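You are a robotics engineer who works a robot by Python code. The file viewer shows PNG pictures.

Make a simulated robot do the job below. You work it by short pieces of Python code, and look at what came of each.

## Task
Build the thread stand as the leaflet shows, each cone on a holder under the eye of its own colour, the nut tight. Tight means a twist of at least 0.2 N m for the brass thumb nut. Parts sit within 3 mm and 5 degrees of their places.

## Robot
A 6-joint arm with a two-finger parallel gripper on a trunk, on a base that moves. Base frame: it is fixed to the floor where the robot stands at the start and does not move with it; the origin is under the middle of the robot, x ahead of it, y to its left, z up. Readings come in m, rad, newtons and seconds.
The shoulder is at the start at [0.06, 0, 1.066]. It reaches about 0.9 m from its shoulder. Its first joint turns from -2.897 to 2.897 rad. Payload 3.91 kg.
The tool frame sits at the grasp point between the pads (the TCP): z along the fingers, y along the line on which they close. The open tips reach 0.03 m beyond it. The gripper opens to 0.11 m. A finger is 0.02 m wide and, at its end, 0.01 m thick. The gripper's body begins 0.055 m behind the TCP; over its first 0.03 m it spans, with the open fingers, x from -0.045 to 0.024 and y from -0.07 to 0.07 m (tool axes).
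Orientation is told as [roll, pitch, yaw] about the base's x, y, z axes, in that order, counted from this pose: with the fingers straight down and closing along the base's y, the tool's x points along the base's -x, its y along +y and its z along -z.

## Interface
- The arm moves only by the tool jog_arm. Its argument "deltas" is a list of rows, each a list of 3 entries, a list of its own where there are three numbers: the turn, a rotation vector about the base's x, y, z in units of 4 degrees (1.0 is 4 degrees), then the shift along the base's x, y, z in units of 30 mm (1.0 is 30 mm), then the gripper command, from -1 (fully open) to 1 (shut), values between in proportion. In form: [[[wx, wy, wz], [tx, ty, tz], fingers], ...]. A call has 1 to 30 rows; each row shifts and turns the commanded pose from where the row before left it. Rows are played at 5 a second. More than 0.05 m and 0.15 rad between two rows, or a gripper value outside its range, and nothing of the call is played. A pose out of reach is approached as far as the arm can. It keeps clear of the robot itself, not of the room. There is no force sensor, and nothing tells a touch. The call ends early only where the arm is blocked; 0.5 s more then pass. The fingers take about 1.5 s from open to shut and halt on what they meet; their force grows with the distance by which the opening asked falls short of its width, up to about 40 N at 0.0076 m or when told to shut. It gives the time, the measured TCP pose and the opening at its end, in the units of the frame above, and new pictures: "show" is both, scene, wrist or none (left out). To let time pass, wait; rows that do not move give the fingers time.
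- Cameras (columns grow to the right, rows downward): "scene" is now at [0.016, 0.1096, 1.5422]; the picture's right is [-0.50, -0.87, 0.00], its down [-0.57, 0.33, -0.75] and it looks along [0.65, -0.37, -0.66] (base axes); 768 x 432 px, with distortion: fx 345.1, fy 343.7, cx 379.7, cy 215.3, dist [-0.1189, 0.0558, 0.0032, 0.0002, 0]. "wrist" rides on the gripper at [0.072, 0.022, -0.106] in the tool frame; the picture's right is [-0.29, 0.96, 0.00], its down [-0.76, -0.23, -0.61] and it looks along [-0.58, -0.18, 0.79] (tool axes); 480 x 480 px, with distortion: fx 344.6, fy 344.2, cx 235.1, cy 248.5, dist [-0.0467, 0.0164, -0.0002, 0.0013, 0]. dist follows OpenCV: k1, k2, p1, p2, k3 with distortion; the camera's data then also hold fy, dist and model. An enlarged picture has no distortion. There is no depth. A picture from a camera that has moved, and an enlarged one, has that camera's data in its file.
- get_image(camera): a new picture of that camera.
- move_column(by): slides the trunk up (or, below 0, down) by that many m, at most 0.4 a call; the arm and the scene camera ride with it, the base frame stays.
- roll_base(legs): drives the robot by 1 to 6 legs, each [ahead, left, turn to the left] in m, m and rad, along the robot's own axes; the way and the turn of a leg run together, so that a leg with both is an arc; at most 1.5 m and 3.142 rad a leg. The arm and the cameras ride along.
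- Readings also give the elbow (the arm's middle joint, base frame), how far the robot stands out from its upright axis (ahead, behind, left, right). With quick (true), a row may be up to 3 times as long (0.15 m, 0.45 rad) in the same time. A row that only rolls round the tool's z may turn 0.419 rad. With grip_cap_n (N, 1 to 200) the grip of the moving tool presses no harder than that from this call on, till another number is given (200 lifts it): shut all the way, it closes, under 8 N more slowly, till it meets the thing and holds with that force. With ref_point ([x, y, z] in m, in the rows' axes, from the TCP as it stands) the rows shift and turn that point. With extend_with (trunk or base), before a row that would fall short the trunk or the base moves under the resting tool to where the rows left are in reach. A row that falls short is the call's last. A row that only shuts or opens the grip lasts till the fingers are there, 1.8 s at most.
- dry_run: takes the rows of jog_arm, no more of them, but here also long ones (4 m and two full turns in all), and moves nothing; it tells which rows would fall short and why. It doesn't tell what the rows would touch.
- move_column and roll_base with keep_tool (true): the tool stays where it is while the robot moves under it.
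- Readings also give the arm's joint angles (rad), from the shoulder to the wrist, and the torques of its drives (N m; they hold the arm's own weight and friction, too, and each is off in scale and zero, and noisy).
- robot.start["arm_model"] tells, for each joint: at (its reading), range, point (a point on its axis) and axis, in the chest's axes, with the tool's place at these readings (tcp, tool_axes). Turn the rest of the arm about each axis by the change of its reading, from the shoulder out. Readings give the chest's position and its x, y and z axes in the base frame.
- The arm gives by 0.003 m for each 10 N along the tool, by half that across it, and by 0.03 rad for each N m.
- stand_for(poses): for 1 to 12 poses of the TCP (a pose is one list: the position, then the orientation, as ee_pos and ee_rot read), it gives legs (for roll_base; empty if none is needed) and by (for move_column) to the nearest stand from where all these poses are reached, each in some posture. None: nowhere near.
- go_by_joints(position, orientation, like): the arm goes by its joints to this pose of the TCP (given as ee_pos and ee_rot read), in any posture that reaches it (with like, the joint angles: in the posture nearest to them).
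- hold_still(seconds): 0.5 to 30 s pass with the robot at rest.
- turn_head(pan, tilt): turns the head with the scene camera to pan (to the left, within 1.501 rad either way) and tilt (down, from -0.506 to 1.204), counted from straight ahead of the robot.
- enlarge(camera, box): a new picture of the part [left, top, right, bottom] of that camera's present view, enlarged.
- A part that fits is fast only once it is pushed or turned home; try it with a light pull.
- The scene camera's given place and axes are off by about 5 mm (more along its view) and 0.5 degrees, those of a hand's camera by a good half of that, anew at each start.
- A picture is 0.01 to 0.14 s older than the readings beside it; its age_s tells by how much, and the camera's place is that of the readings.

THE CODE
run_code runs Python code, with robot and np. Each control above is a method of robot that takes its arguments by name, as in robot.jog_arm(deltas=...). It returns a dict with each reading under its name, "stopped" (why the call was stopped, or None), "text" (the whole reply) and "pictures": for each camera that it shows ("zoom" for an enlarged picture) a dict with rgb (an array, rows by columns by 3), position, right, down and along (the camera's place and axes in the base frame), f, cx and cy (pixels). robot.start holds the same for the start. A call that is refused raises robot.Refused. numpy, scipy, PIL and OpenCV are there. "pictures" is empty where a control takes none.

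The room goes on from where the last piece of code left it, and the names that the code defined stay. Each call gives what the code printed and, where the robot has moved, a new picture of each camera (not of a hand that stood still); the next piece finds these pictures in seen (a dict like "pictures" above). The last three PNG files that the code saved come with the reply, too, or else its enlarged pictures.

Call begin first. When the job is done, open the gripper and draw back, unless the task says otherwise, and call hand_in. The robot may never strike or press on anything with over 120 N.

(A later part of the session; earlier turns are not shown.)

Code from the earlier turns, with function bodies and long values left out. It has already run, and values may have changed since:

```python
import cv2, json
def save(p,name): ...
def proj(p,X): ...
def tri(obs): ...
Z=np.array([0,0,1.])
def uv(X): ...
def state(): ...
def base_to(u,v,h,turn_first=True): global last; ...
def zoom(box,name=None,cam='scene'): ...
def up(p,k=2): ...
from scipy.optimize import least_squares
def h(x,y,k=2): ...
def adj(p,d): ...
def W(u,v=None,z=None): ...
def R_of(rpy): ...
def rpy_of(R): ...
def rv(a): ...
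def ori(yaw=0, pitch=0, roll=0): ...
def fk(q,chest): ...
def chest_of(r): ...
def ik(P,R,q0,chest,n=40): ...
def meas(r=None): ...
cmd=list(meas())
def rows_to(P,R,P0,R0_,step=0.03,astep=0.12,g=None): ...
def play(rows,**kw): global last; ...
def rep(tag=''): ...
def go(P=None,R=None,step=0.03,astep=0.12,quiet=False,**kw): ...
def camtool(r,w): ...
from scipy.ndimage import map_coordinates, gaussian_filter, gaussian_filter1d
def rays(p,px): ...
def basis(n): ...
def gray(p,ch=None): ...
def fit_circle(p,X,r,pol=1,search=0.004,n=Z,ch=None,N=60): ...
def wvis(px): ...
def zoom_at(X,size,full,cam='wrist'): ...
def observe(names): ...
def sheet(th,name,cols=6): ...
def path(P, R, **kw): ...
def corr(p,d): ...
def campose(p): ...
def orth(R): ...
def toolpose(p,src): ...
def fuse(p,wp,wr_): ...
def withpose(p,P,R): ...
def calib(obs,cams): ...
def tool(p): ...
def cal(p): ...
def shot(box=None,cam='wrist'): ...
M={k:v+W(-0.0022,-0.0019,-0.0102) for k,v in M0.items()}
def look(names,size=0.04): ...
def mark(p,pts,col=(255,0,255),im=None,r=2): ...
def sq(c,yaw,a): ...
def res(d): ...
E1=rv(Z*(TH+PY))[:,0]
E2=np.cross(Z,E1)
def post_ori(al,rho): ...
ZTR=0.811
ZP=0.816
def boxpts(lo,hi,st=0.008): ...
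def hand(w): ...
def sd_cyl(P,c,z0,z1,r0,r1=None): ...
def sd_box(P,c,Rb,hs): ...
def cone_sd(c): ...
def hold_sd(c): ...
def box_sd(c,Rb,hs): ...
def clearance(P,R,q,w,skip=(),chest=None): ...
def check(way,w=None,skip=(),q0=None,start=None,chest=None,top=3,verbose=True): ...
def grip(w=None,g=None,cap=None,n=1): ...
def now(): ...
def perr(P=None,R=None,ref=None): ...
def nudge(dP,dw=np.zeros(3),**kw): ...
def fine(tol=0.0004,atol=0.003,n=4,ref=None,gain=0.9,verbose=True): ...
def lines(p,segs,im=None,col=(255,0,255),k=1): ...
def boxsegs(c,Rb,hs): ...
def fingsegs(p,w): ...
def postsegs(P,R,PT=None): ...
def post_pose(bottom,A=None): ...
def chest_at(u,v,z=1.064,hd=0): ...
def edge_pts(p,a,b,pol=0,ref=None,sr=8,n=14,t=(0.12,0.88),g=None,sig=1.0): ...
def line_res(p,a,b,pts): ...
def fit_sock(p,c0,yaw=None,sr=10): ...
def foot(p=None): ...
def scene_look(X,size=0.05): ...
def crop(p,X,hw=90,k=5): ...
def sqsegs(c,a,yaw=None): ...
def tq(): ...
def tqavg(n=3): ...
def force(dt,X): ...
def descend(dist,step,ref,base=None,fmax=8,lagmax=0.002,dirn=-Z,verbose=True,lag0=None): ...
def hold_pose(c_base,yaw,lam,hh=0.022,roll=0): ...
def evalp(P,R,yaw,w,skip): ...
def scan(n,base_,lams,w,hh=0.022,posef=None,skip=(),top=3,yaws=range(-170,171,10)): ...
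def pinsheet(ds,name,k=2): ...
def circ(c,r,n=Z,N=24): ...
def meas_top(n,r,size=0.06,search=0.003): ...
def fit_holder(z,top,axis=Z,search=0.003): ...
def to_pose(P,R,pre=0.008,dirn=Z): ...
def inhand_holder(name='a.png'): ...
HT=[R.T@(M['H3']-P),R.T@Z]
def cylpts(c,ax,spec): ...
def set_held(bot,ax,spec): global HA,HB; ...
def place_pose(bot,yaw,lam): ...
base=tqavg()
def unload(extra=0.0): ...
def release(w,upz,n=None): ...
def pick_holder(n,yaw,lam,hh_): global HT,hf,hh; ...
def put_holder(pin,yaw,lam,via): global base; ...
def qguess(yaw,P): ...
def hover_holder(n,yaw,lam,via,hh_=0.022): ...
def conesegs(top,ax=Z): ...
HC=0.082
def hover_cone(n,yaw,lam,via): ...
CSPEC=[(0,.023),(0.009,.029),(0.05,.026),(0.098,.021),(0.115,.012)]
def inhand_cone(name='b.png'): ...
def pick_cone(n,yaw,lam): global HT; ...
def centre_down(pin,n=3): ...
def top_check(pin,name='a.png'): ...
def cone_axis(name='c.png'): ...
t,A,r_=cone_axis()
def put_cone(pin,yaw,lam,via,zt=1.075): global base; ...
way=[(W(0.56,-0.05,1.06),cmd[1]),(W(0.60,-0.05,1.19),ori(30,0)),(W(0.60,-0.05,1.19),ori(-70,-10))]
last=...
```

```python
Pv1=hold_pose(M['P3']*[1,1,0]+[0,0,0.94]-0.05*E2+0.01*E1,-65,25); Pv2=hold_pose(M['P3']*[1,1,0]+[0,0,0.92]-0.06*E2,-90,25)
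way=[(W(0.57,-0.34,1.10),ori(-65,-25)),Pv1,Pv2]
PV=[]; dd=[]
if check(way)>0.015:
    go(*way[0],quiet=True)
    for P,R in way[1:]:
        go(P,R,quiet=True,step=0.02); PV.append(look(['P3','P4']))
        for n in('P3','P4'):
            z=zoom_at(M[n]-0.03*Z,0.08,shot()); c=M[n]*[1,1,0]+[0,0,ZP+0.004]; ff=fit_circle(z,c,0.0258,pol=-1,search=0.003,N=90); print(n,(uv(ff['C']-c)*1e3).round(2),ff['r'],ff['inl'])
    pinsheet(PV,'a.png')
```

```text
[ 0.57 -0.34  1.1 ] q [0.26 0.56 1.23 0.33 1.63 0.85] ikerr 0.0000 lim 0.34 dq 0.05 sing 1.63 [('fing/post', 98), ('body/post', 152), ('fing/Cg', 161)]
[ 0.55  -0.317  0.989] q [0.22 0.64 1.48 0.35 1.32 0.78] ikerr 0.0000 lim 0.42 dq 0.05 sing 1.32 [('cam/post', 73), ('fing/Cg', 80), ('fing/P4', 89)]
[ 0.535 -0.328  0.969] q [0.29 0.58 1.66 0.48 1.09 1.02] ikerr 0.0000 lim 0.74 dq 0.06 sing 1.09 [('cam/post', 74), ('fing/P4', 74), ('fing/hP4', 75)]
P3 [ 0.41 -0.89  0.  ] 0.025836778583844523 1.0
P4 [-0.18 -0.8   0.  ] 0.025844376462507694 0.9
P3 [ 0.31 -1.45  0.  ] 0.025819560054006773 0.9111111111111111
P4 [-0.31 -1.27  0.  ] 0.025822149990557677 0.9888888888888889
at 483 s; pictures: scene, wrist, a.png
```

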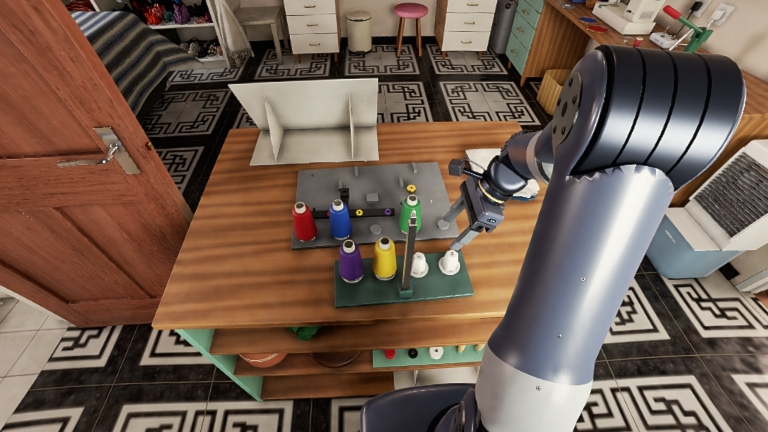

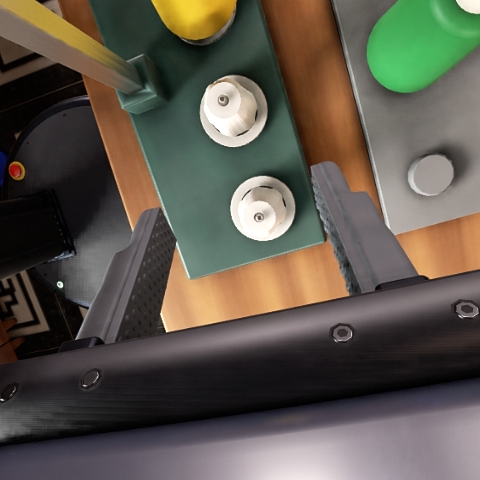

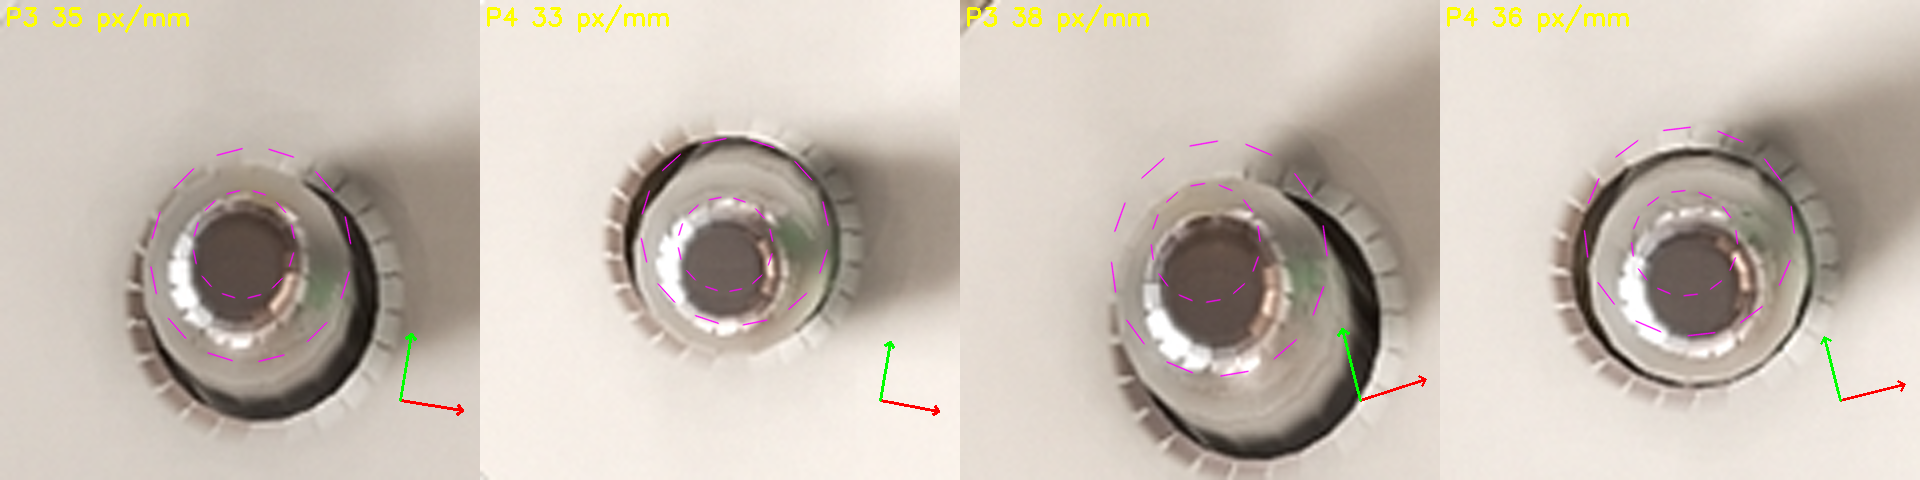

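```python
for k in M: M[k]=M[k]+W(0,-0.0009,0)
def to_pose(P,R,pre=0.008,dirn=Z):
    go(P+pre*dirn,R,step=0.012,quiet=True); e,w=perr(); nudge(e*0.6-0.001*dirn); cmd[0]=cmd[0]-0.001*dirn
    go(P+0.002*dirn,R,step=0.003,quiet=True); e,w=perr(); nudge(e*0.5-0.002*dirn); cmd[0]=P.copy()
    e,w=perr(); print('at pose, left',(uv(e)*1e3).round(2),(uv(w)*1e3).round(1))
if hover_cone('Cr',-85,25,[(W(0.62,-0.32,1.06),cmd[1]),(W(0.66,-0.15,1.08),None),(W(0.65,0.0,1.05),None)]):
    pick_cone('Cr',-85,25); t,A,r_=cone_axis('b.png')
```

```text
[ 0.62 -0.32  1.06] q [0.23 0.63 1.26 0.43 1.38 1.24] ikerr 0.0000 lim 0.63 dq 0.06 sing 1.12 [('fing/Cg', 81), ('fing/post', 82), ('fing/P4', 82), ('fing/hP4', 84)]
[ 0.66 -0.15  1.08] q [-0.11  0.71  1.06  0.44  1.38  1.51] ikerr 0.0000 lim 0.62 dq 0.03 sing 1.37 [('body/post', 98), ('fing/post', 106), ('fing/Cg', 108), ('fing/cP2', 127)]
[ 0.65 -0.    1.05] q [-0.38  0.81  0.98  0.44  1.25  1.74] ikerr 0.0000 lim 0.64 dq 0.03 sing 1.25 [('fing/Cb', 107), ('body/post', 119), ('fing/cP1', 126), ('fing/post', 138)]
[0.652 0.003 0.975] q [-0.38  0.9   1.05  0.47  1.1   1.67] ikerr 0.0000 lim 0.80 dq 0.04 sing 1.10 [('fing/Cb', 71), ('body/Cb', 80), ('body/cP1', 94), ('fore/post', 106)]
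[0.652 0.003 0.92 ] q [-0.38  0.98  1.08  0.5   1.    1.61] ikerr 0.0000 lim 0.94 dq 0.03 sing 1.00 [('body/Cb', 25), ('fing/Cb', 47), ('wrist2/Cb', 54), ('fing/bar', 60)]
[-0.0017  0.0024  0.    ] 0.009356933948149808 1.0
at pose, left [-0.34  1.03 -0.51] [ 1.7 -2.9  6.4]
0.0428 0.0424
 tcp [0.6498 0.0049 0.992 ] err mm [-0.7 -0.6 -0.2] rot err mrad [-5.  3. -6.] w 0.0424 q [-0.386, 0.876, 0.0, 1.038, 0.459, 1.136, 1.7] tq [-2.22, -20.85, -0.01, -7.78, 0.47, -0.05, -0.05] chest z 1.064
top d [0.13 1.16 0.06] r 9.41 0.88
rim shift [ 0.04 -0.97  0.02] res 0.032 axis [0.011 0.003 1.   ]
at 499 s; pictures: scene, wrist, a.png, b.png
```

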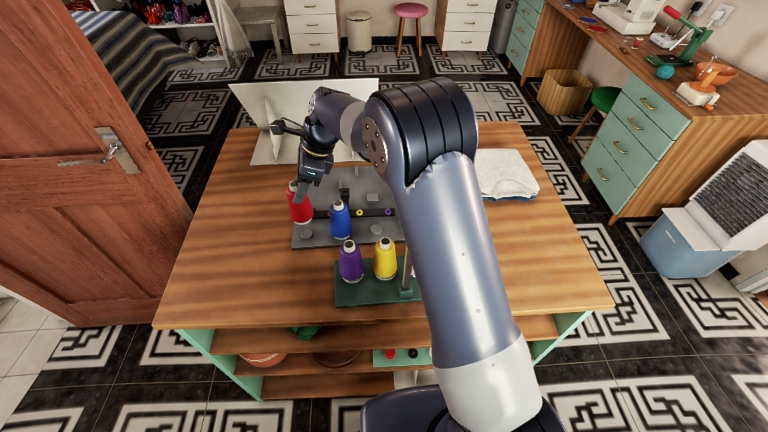

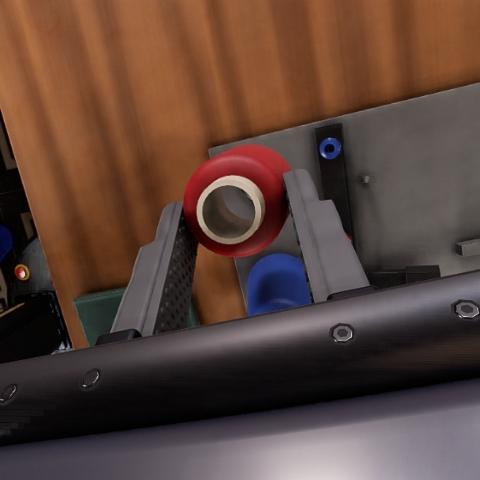

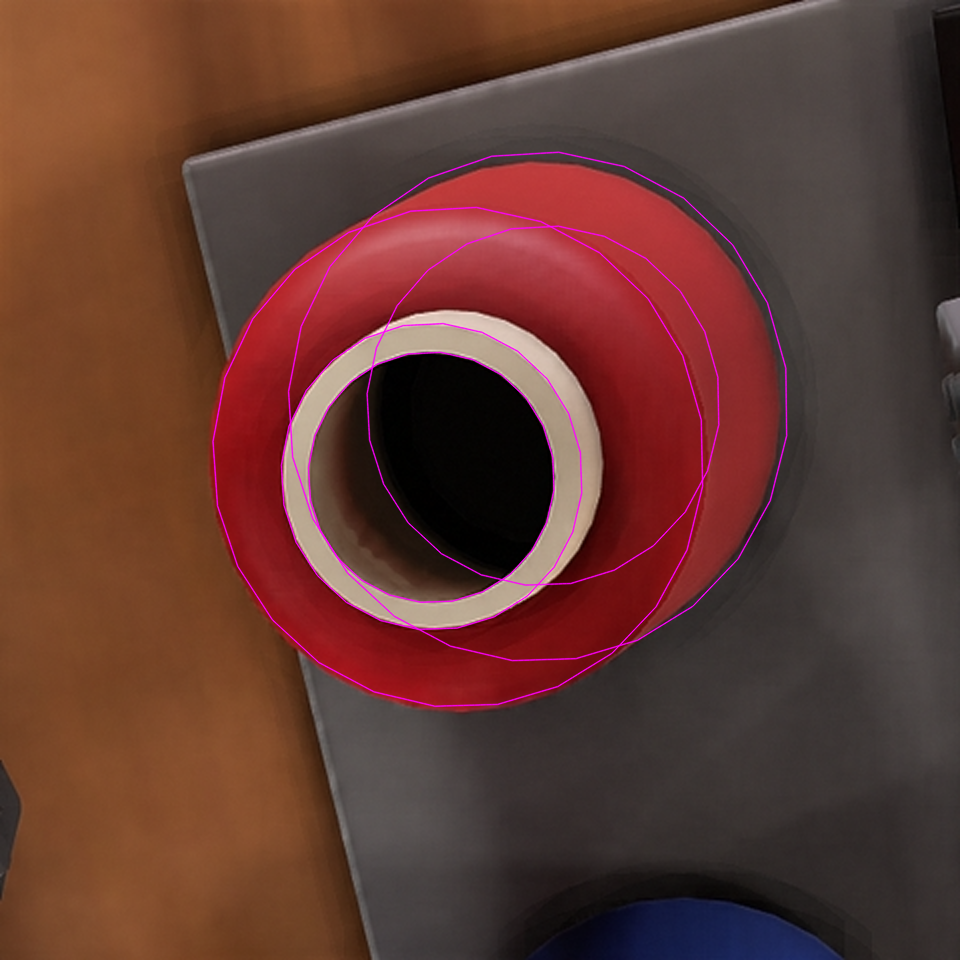

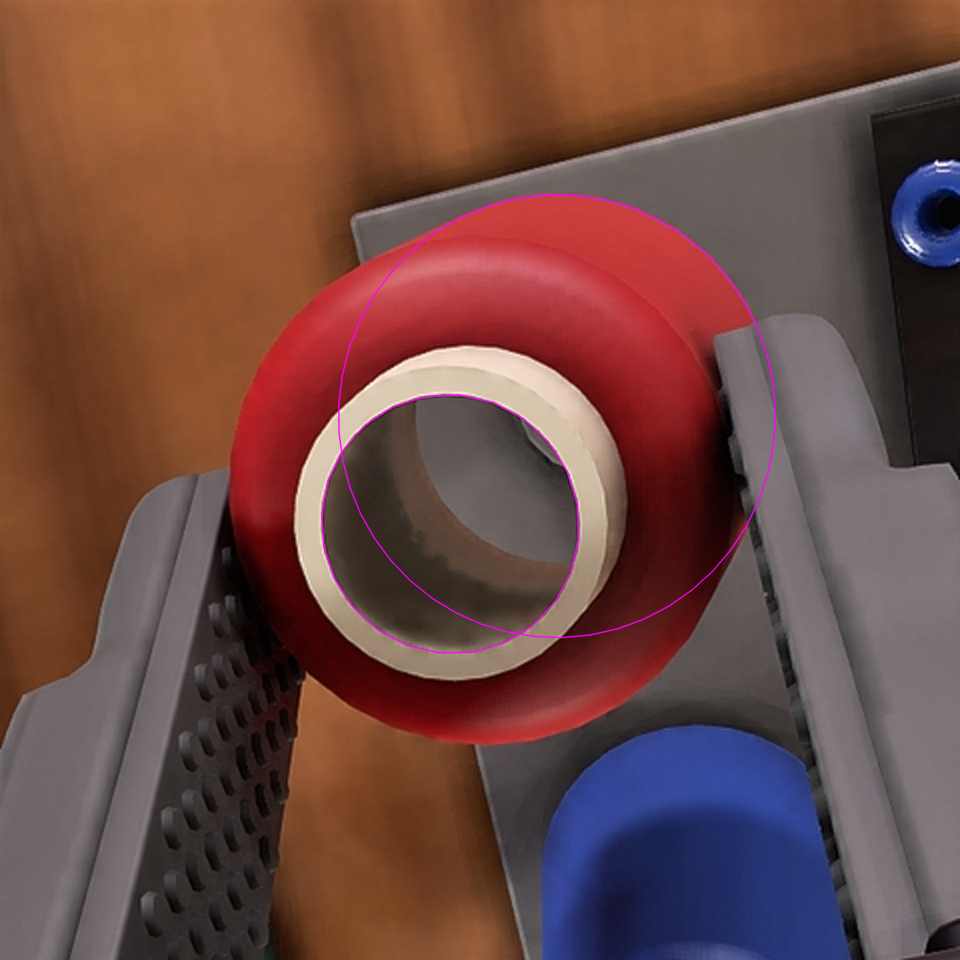

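```python
set_held(t-0.115*A,A,CSPEC); ok=put_cone('P3',-65,25,[(W(0.64,-0.15,1.08),cmd[1]),(W(0.62,-0.28,1.08),None)],zt=1.08); print(ok)
if ok: release(0.062,0.055); top_check('P3')
```

```text
[0.651 0.005 1.08 ] q [-0.39  0.79  0.91  0.43  1.32  1.78] ikerr 0.0000 lim 0.68 dq 0.04 sing 1.17 [('held/Cb', 42), ('held/bar', 76), ('fing/Cb', 88), ('held/tray', 89)]
[ 0.64 -0.15  1.08] q [-0.11  0.65  1.15  0.45  1.35  1.49] ikerr 0.0000 lim 0.65 dq 0.03 sing 1.32 [('held/Cb', 44), ('held/cP1', 88), ('held/cP2', 90), ('held/Cg', 94)]
[ 0.62 -0.28  1.08] q [0.12 0.68 1.11 0.37 1.59 0.97] ikerr 0.0000 lim 0.41 dq 0.07 sing 1.38 [('held/Cg', 45), ('held/Cb', 65), ('held/cP2', 75), ('held/cP1', 94)]
[ 0.537 -0.269  1.08 ] q [0.12 0.46 1.44 0.37 1.48 0.93] ikerr 0.0000 lim 0.44 dq 0.07 sing 1.48 [('held/post', 33), ('fing/post', 42), ('held/Cg', 54), ('held/cP2', 57)]
[ 0.537 -0.269  0.998] q [0.12 0.58 1.55 0.39 1.28 0.85] ikerr 0.0000 lim 0.57 dq 0.04 sing 1.28 [('held/cP2', 27), ('held/post', 33), ('fing/post', 42), ('held/hP4', 48)]
[ 0.537 -0.269  0.986] q [0.12 0.6  1.56 0.39 1.25 0.84] ikerr 0.0000 lim 0.76 dq 0.03 sing 1.25 [('held/cP2', 26), ('held/post', 33), ('held/hP4', 41), ('held/hP2', 42)]
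[ 0.537 -0.269  0.93 ] q [0.12 0.7  1.59 0.41 1.12 0.78] ikerr 0.0000 lim 0.80 dq 0.04 sing 1.12 [('held/cP2', 20), ('held/sock', 23), ('held/hP4', 26), ('held/hP2', 27)]
top d [0.12 1.15 0.05] r 9.41 0.87
fine 1 left mm [-0.02  0.24  0.51] mrad [ 2.8 -3.4  5.6]
[ 0.5329 -0.256   0.8264] [ 0.2  0.1 -0.4]
1.2 ref [ 0.5322 -0.2556  0.8237] off [ 0.2  0.9 -0.9] rot [-2.  3. -6.] F [ 0.5 -0.4  0.8] w 0.0424
1.2 ref [ 0.5311 -0.2569  0.8221] off [-0.9 -0.4 -1. ] rot [-1.  3. -6.] F [-0.  -0.4  1. ] w 0.0424
1.2 ref [ 0.5316 -0.2572  0.8204] off [-0.4 -0.7 -1.1] rot [-2.  3. -6.] F [ 0.1 -0.4  1. ] w 0.0424
1.2 ref [ 0.5331 -0.2566  0.8201] off [ 1.2 -0.1 -0. ] rot [-3.  3. -6.] F [ 0.3 -0.3  0.2] w 0.0424
1.2 ref [ 0.5322 -0.2563  0.8191] off [0.2 0.2 0.5] rot [ 2.  1. -5.] F [0.5 0.3 6.3] w 0.0424
contact
seat [0.2 0.2 3.1]
True
P3 cone top off mm [ 1.  -0.4  0. ] r 9.41 1.0
at 522 s; pictures: scene, wrist, b.png, a.png
```

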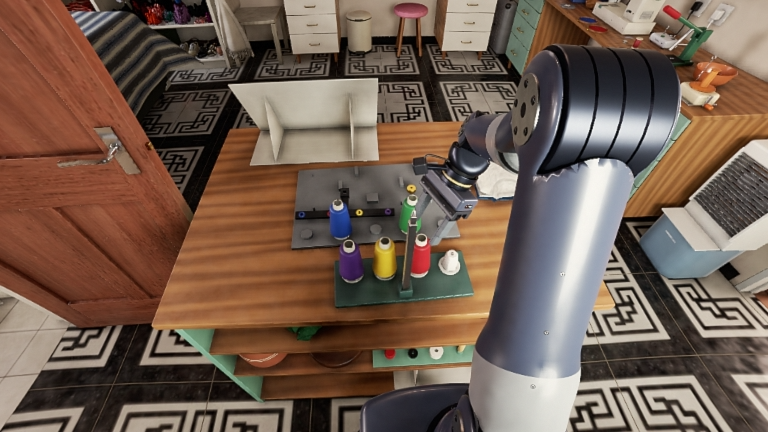

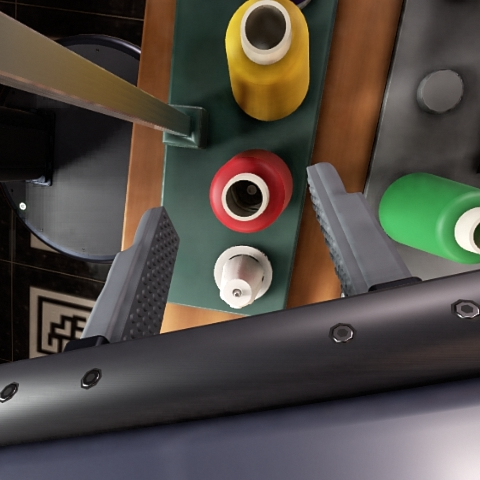

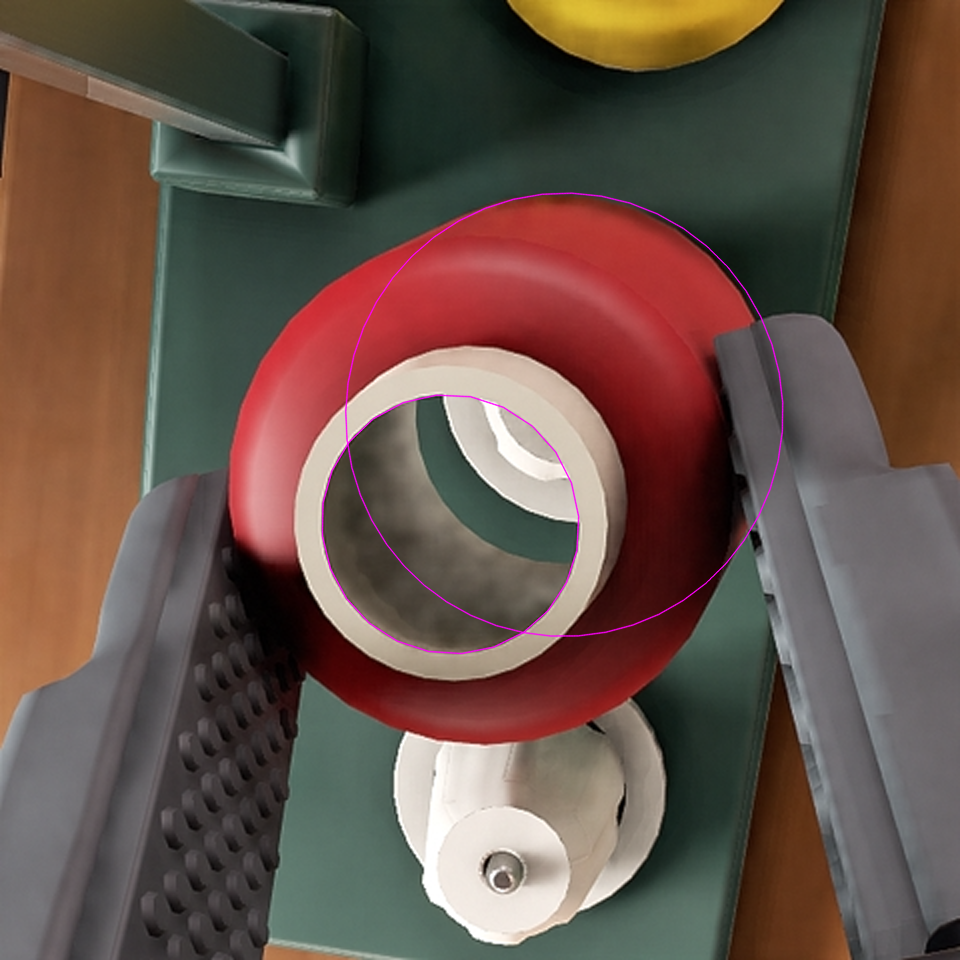

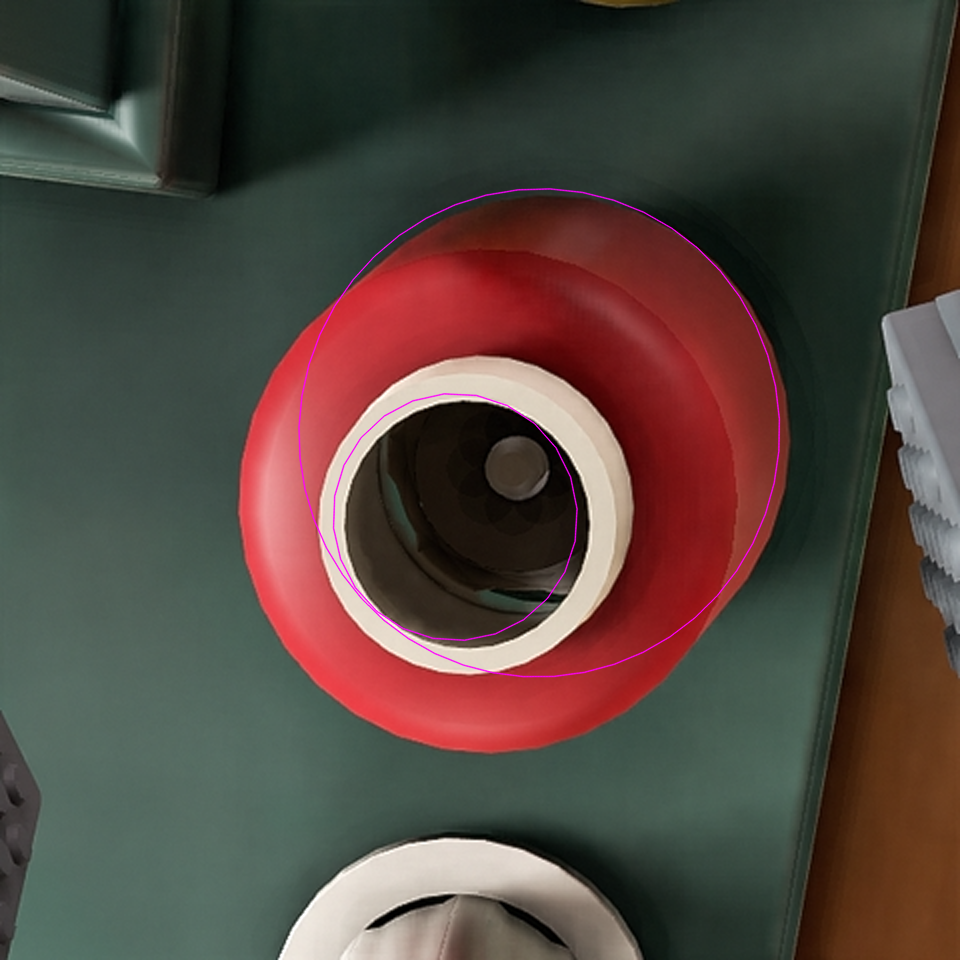

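```python
if hover_cone('Cb',-80,25,[(cmd[0]*[1,1,0]+[0,0,1.03]+0.015*E1-0.01*E2,cmd[1]),(W(0.65,-0.25,1.06),None),(W(0.655,-0.09,1.05),None)]):
    pick_cone('Cb',-80,25); t,A,r_=cone_axis('c.png')
    if r_<0.15 and 0.04<last['width']<0.046:
        set_held(t-0.115*A,A,CSPEC); ok=put_cone('P4',-85,25,[(W(0.64,-0.17,1.08),cmd[1]),(W(0.62,-0.33,1.08),None)],zt=1.08); print(ok)
        if ok: release(0.062,0.055); top_check('P4')
```

```text
[ 0.553 -0.278  1.03 ] q [0.14 0.57 1.45 0.37 1.38 0.88] ikerr 0.0000 lim 0.63 dq 0.05 sing 1.29 [('fing/cP3', 40), ('fing/post', 47), ('cam/post', 55), ('body/post', 70)]
[ 0.65 -0.25  1.06] q [0.08 0.72 1.11 0.43 1.45 1.24] ikerr 0.0000 lim 0.56 dq 0.05 sing 1.39 [('fing/post', 60), ('fing/cP3', 70), ('body/post', 79), ('fing/Cg', 86)]
[ 0.655 -0.09   1.05 ] q [-0.22  0.77  1.04  0.45  1.33  1.5 ] ikerr 0.0000 lim 0.58 dq 0.03 sing 1.33 [('fing/Cg', 104), ('body/post', 107), ('fing/cP2', 112), ('fing/cP1', 112)]
[ 0.656 -0.085  0.975] q [-0.23  0.87  1.12  0.48  1.18  1.43] ikerr 0.0000 lim 0.72 dq 0.04 sing 1.18 [('fing/cP1', 72), ('fing/hub', 91), ('fore/post', 93), ('body/cP2', 94)]
[ 0.656 -0.085  0.92 ] q [-0.23  0.95  1.15  0.5   1.08  1.37] ikerr 0.0000 lim 0.87 dq 0.04 sing 1.08 [('fing/hub', 41), ('fing/cP1', 60), ('fing/bar', 60), ('body/cP2', 61)]
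[-0.001   0.0013  0.    ] 0.009362712066541394 1.0
at pose, left [-0.23  0.2  -0.53] [0.5 1.2 1.5]
0.0434 0.0432
 tcp [ 0.6555 -0.0838  0.9911] err mm [ 0.3  0.2 -1.1] rot err mrad [-4.  1. -2.] w 0.0432 q [-0.227, 0.838, 0.0, 1.11, 0.466, 1.208, 1.454] tq [-1.13, -20.97, -0.49, -7.25, 0.61, 0.07, -0.04] chest z 1.0647
top d [1.57 0.43 0.73] r 9.37 0.88
rim shift [-0.81  0.   -0.38] res 0.053 axis [0.    0.011 1.   ]
[ 0.655 -0.084  1.08 ] q [-0.22  0.75  0.99  0.44  1.4   1.55] ikerr 0.0000 lim 0.61 dq 0.04 sing 1.25 [('held/hub', 66), ('held/bar', 75), ('held/cP1', 82), ('held/tray', 89)]
[ 0.64 -0.17  1.08] q [-0.07  0.67  1.11  0.44  1.42  1.38] ikerr 0.0000 lim 0.59 dq 0.03 sing 1.40 [('held/Cg', 77), ('held/cP2', 84), ('held/cP1', 93), ('body/post', 103)]
[ 0.62 -0.33  1.08] q [0.25 0.64 1.17 0.42 1.49 1.17] ikerr 0.0000 lim 0.52 dq 0.03 sing 1.42 [('held/Cg', 44), ('held/cP3', 69), ('held/cP2', 80), ('body/post', 97)]
[ 0.537 -0.348  1.08 ] q [0.33 0.45 1.46 0.41 1.43 1.05] ikerr 0.0000 lim 0.53 dq 0.06 sing 1.43 [('held/cP3', 55), ('held/Cg', 71), ('held/post', 93), ('fing/post', 105)]
[ 0.537 -0.348  0.998] q [0.33 0.57 1.57 0.43 1.23 0.96] ikerr 0.0000 lim 0.62 dq 0.04 sing 1.23 [('held/cP3', 26), ('held/hP3', 47), ('held/P3', 54), ('fing/cP3', 73)]
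[ 0.537 -0.348  0.986] q [0.33 0.59 1.58 0.44 1.2  0.94] ikerr 0.0000 lim 0.81 dq 0.03 sing 1.20 [('held/cP3', 25), ('held/hP3', 40), ('held/P3', 49), ('fing/cP3', 67)]
[ 0.537 -0.348  0.93 ] q [0.33 0.69 1.62 0.47 1.07 0.87] ikerr 0.0000 lim 0.85 dq 0.04 sing 1.07 [('held/cP3', 19), ('held/hP3', 25), ('fing/hP4', 34), ('fing/P4', 35)]
top d [1.55 0.41 0.72] r 9.37 0.8
fine 2 left mm [-0.28  0.04 -0.28] mrad [ 5.  -2.4  0.5]
[ 0.5354 -0.3335  0.8275] [ 0.2  0.3 -0.8]
1.2 ref [ 0.534  -0.3337  0.8255] off [-1.9  0.4  1. ] rot [-6.  4.  1.] F [ 0.2 -0.1  0.4] w 0.0432
1.2 ref [ 0.536  -0.3342  0.8232] off [ 0.1 -0.   0.2] rot [-4.  4.  1.] F [ 0.1 -0.  -0.3] w 0.0432
1.2 ref [ 0.5368 -0.3341  0.8226] off [0.9 0.  0.7] rot [-6.  3. -1.] F [ 0.3  0.3 -1.2] w 0.0432
1.2 ref [ 0.5361 -0.3342  0.8216] off [ 0.2 -0.   1.2] rot [-5.  3. -0.] F [0.2 0.  0.1] w 0.0432
1.2 ref [ 0.5362 -0.3344  0.8205] off [ 0.4 -0.3  1.3] rot [-6.  3.  0.] F [ 0.2 -0.1 -0.1] w 0.0432
1.2 ref [ 0.5357 -0.3345  0.82  ] off [-0.2 -0.4  2. ] rot [-6.  2.  1.] F [ 1.1  0.3 -1. ] w 0.0432
1.2 ref [ 0.5352 -0.3341  0.8196] off [-0.6  0.1  2.8] rot [-2.  1.  2.] F [ 0.7 -0.2  4.2] w 0.0432
1.2 ref [ 0.5357 -0.3345  0.8194] off [-0.2 -0.4  4.1] rot [-0.  5.  1.] F [-0.5 -0.   7.4] w 0.0432
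contact
seat [-0.2 -0.4  3.4]
True
P4 cone top off mm [1.04 0.83 0.  ] r 9.38 1.0
at 560 s; pictures: scene, wrist, c.png, b.png, a.png
```

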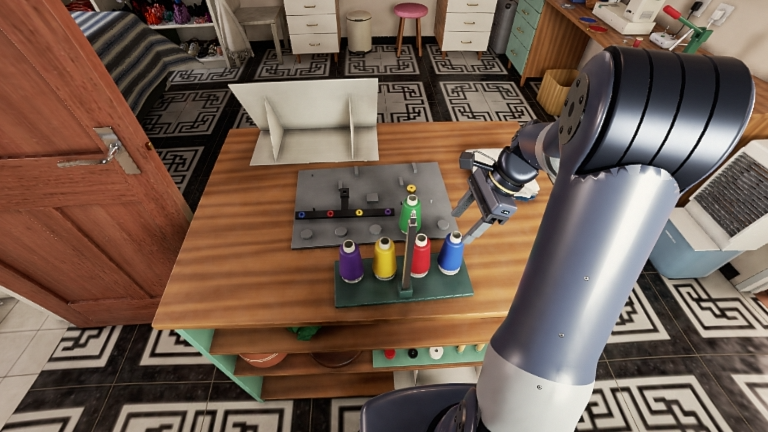

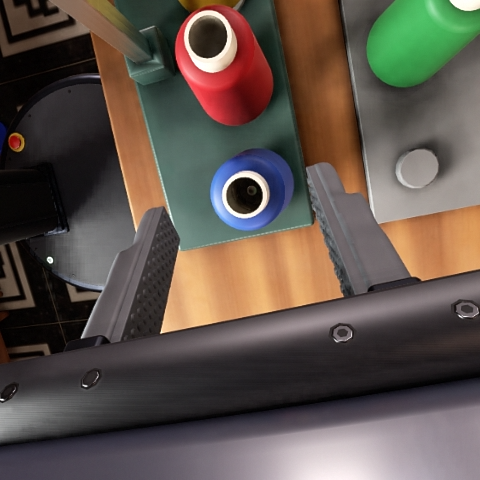

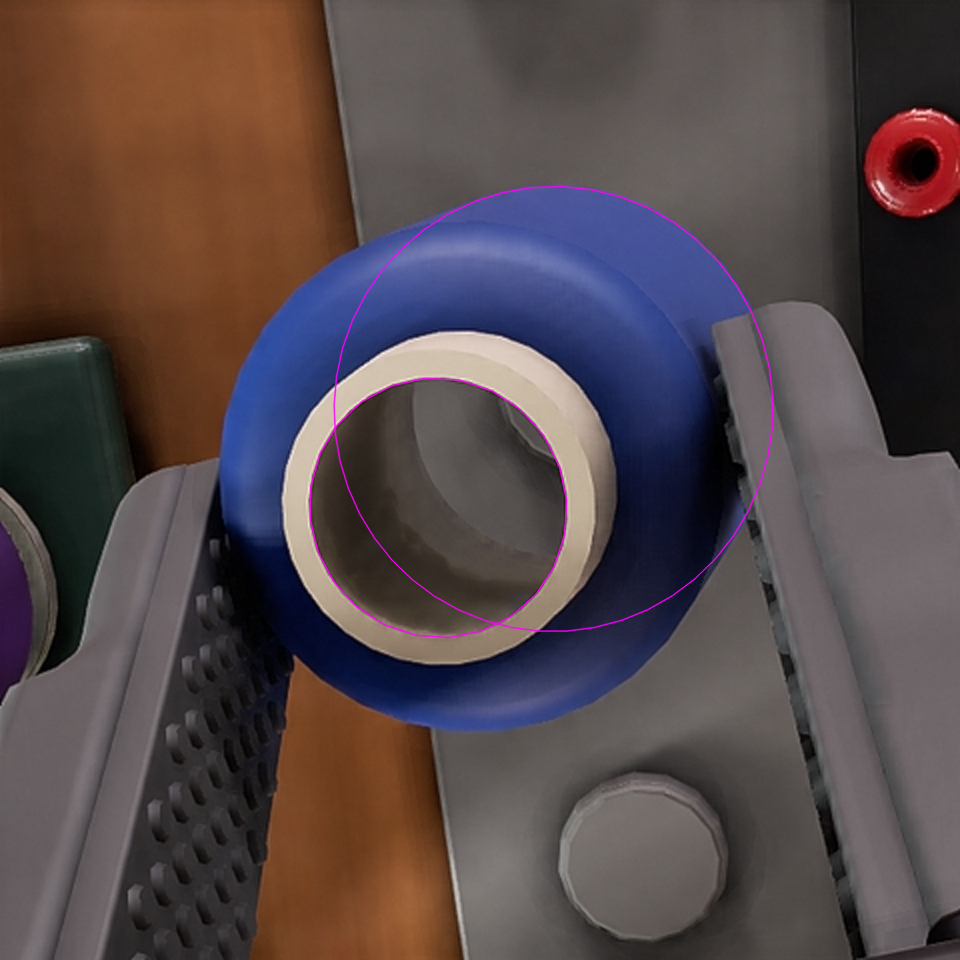

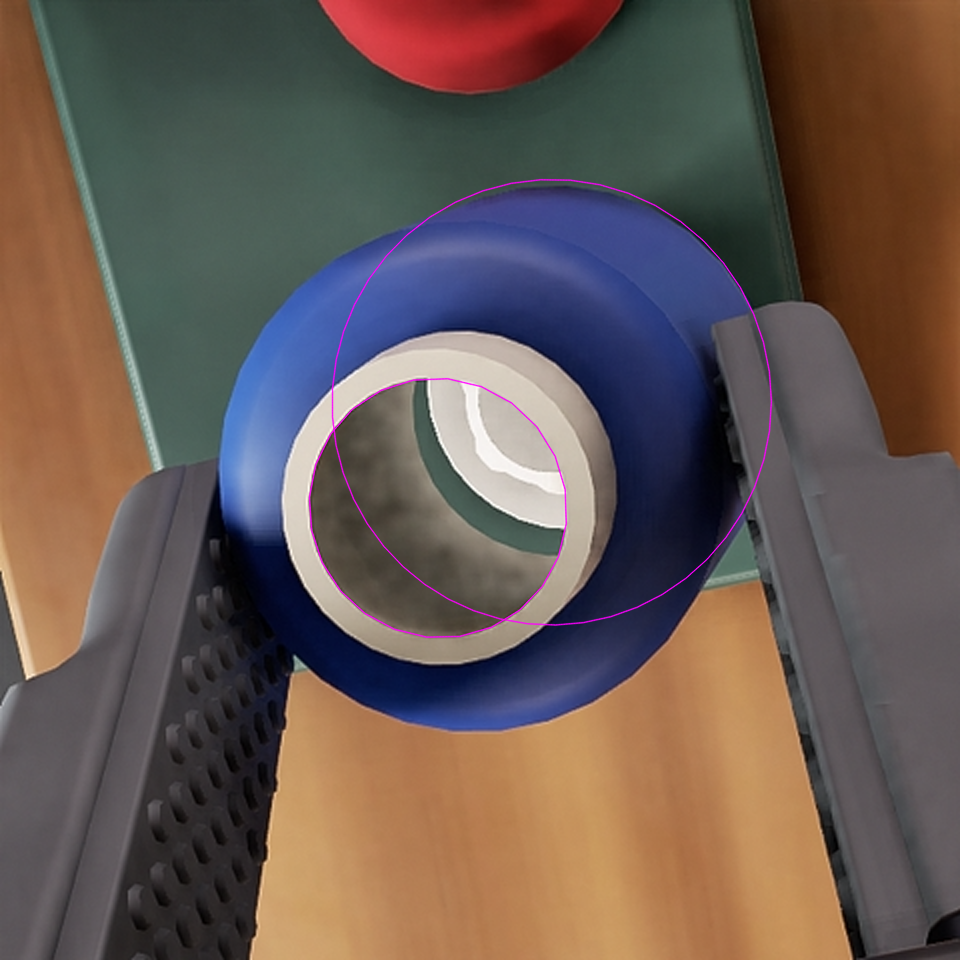

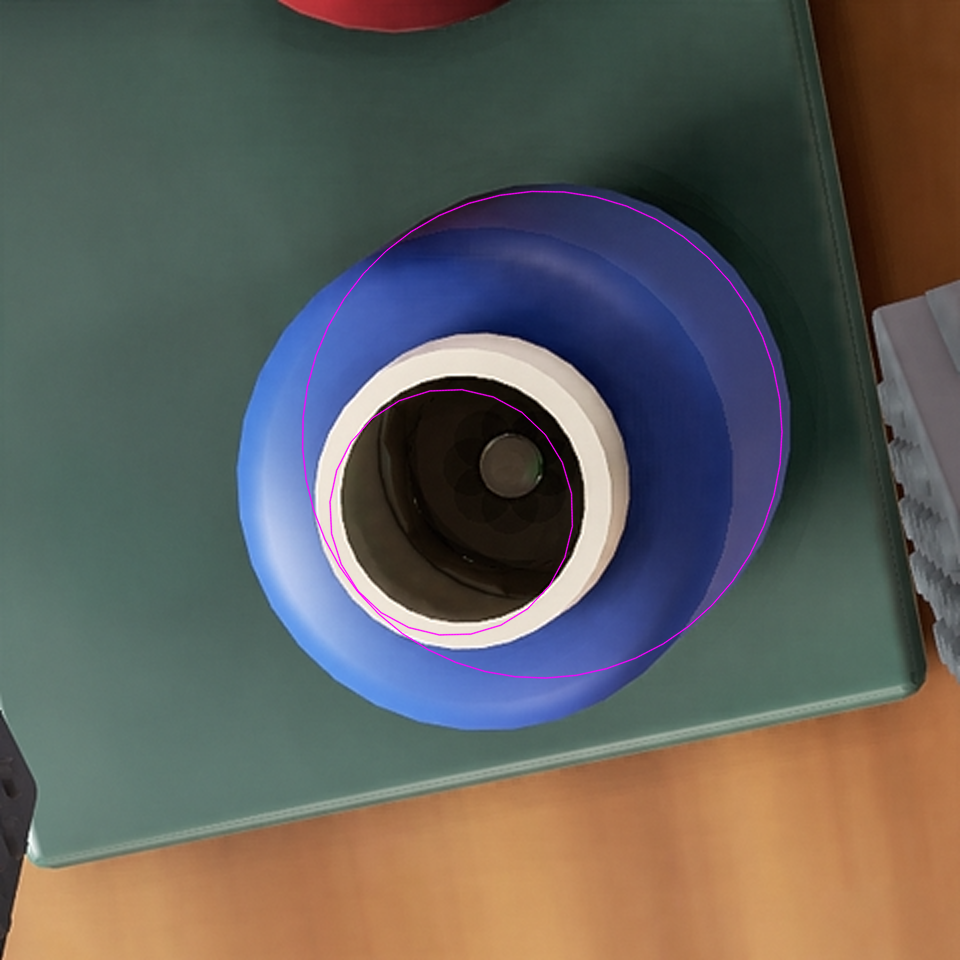

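```python
M['stud']=M['sock']*[1,1,0]+[0,0,1.097]; M['spig']=M['sock']*[1,1,0]+[0,0,1.084]
views_=[(M['stud']+W(0.0,-0.01,0.06),ori(-80)),(M['stud']+W(0.01,0,0.06),ori(3)),(M['stud']+W(0,0.01,0.06),ori(95))]
way=[(W(0.55,-0.36,1.06),cmd[1]),(W(0.52,-0.34,1.17),ori(-80))]+views_
TV=[]
if check(way)>0.015:
    for P,R in way[:2]: go(P,R,quiet=True)
    for P,R in views_:
        go(P,R,quiet=True,step=0.02); TV.append(zoom_at(M['spig'],0.04,shot()))
    def topsegs(): return sqsegs(M['spig'],0.0095)+sqsegs(M['spig']-0.018*Z,0.014)+circ(M['stud'],0.002)
    save(np.hstack([up(z) for z in TV[:2]]),'a.png'); save(np.hstack([up(TV[2]),lines(TV[1],topsegs(),k=2)]),'b.png')
```

```text
[ 0.55 -0.36  1.06] q [0.34 0.51 1.44 0.41 1.4  1.03] ikerr 0.0000 lim 0.60 dq 0.04 sing 1.23 [('fing/cP4', 39), ('fing/cP3', 79), ('cam/post', 102)]
[ 0.52 -0.34  1.17] q [0.11 0.24 1.39 0.   1.51 1.28] ikerr 0.0000 lim 0.50 dq 0.06 sing 1.41 [('fing/post', 112), ('fing/cP4', 112), ('body/post', 138)]
[ 0.47  -0.231  1.157] q [-0.19  0.12  1.56  0.    1.46  1.59] ikerr 0.0000 lim 0.50 dq 0.04 sing 1.46 [('fing/post', 37), ('body/post', 114), ('wrist2/post', 128)]
[ 0.48  -0.221  1.157] q [-0.21  0.15  1.53  0.    1.46  0.16] ikerr 0.0000 lim 0.55 dq 0.10 sing 1.46 [('fing/post', 35), ('body/post', 114), ('wrist2/post', 128)]
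[ 0.47  -0.211  1.157] q [-0.25  0.13  1.55  0.    1.46 -1.41] ikerr 0.0000 lim 0.55 dq 0.10 sing 1.46 [('fing/post', 35), ('body/post', 114), ('wrist2/post', 128)]
at 571 s; pictures: scene, wrist, a.png, b.png
```

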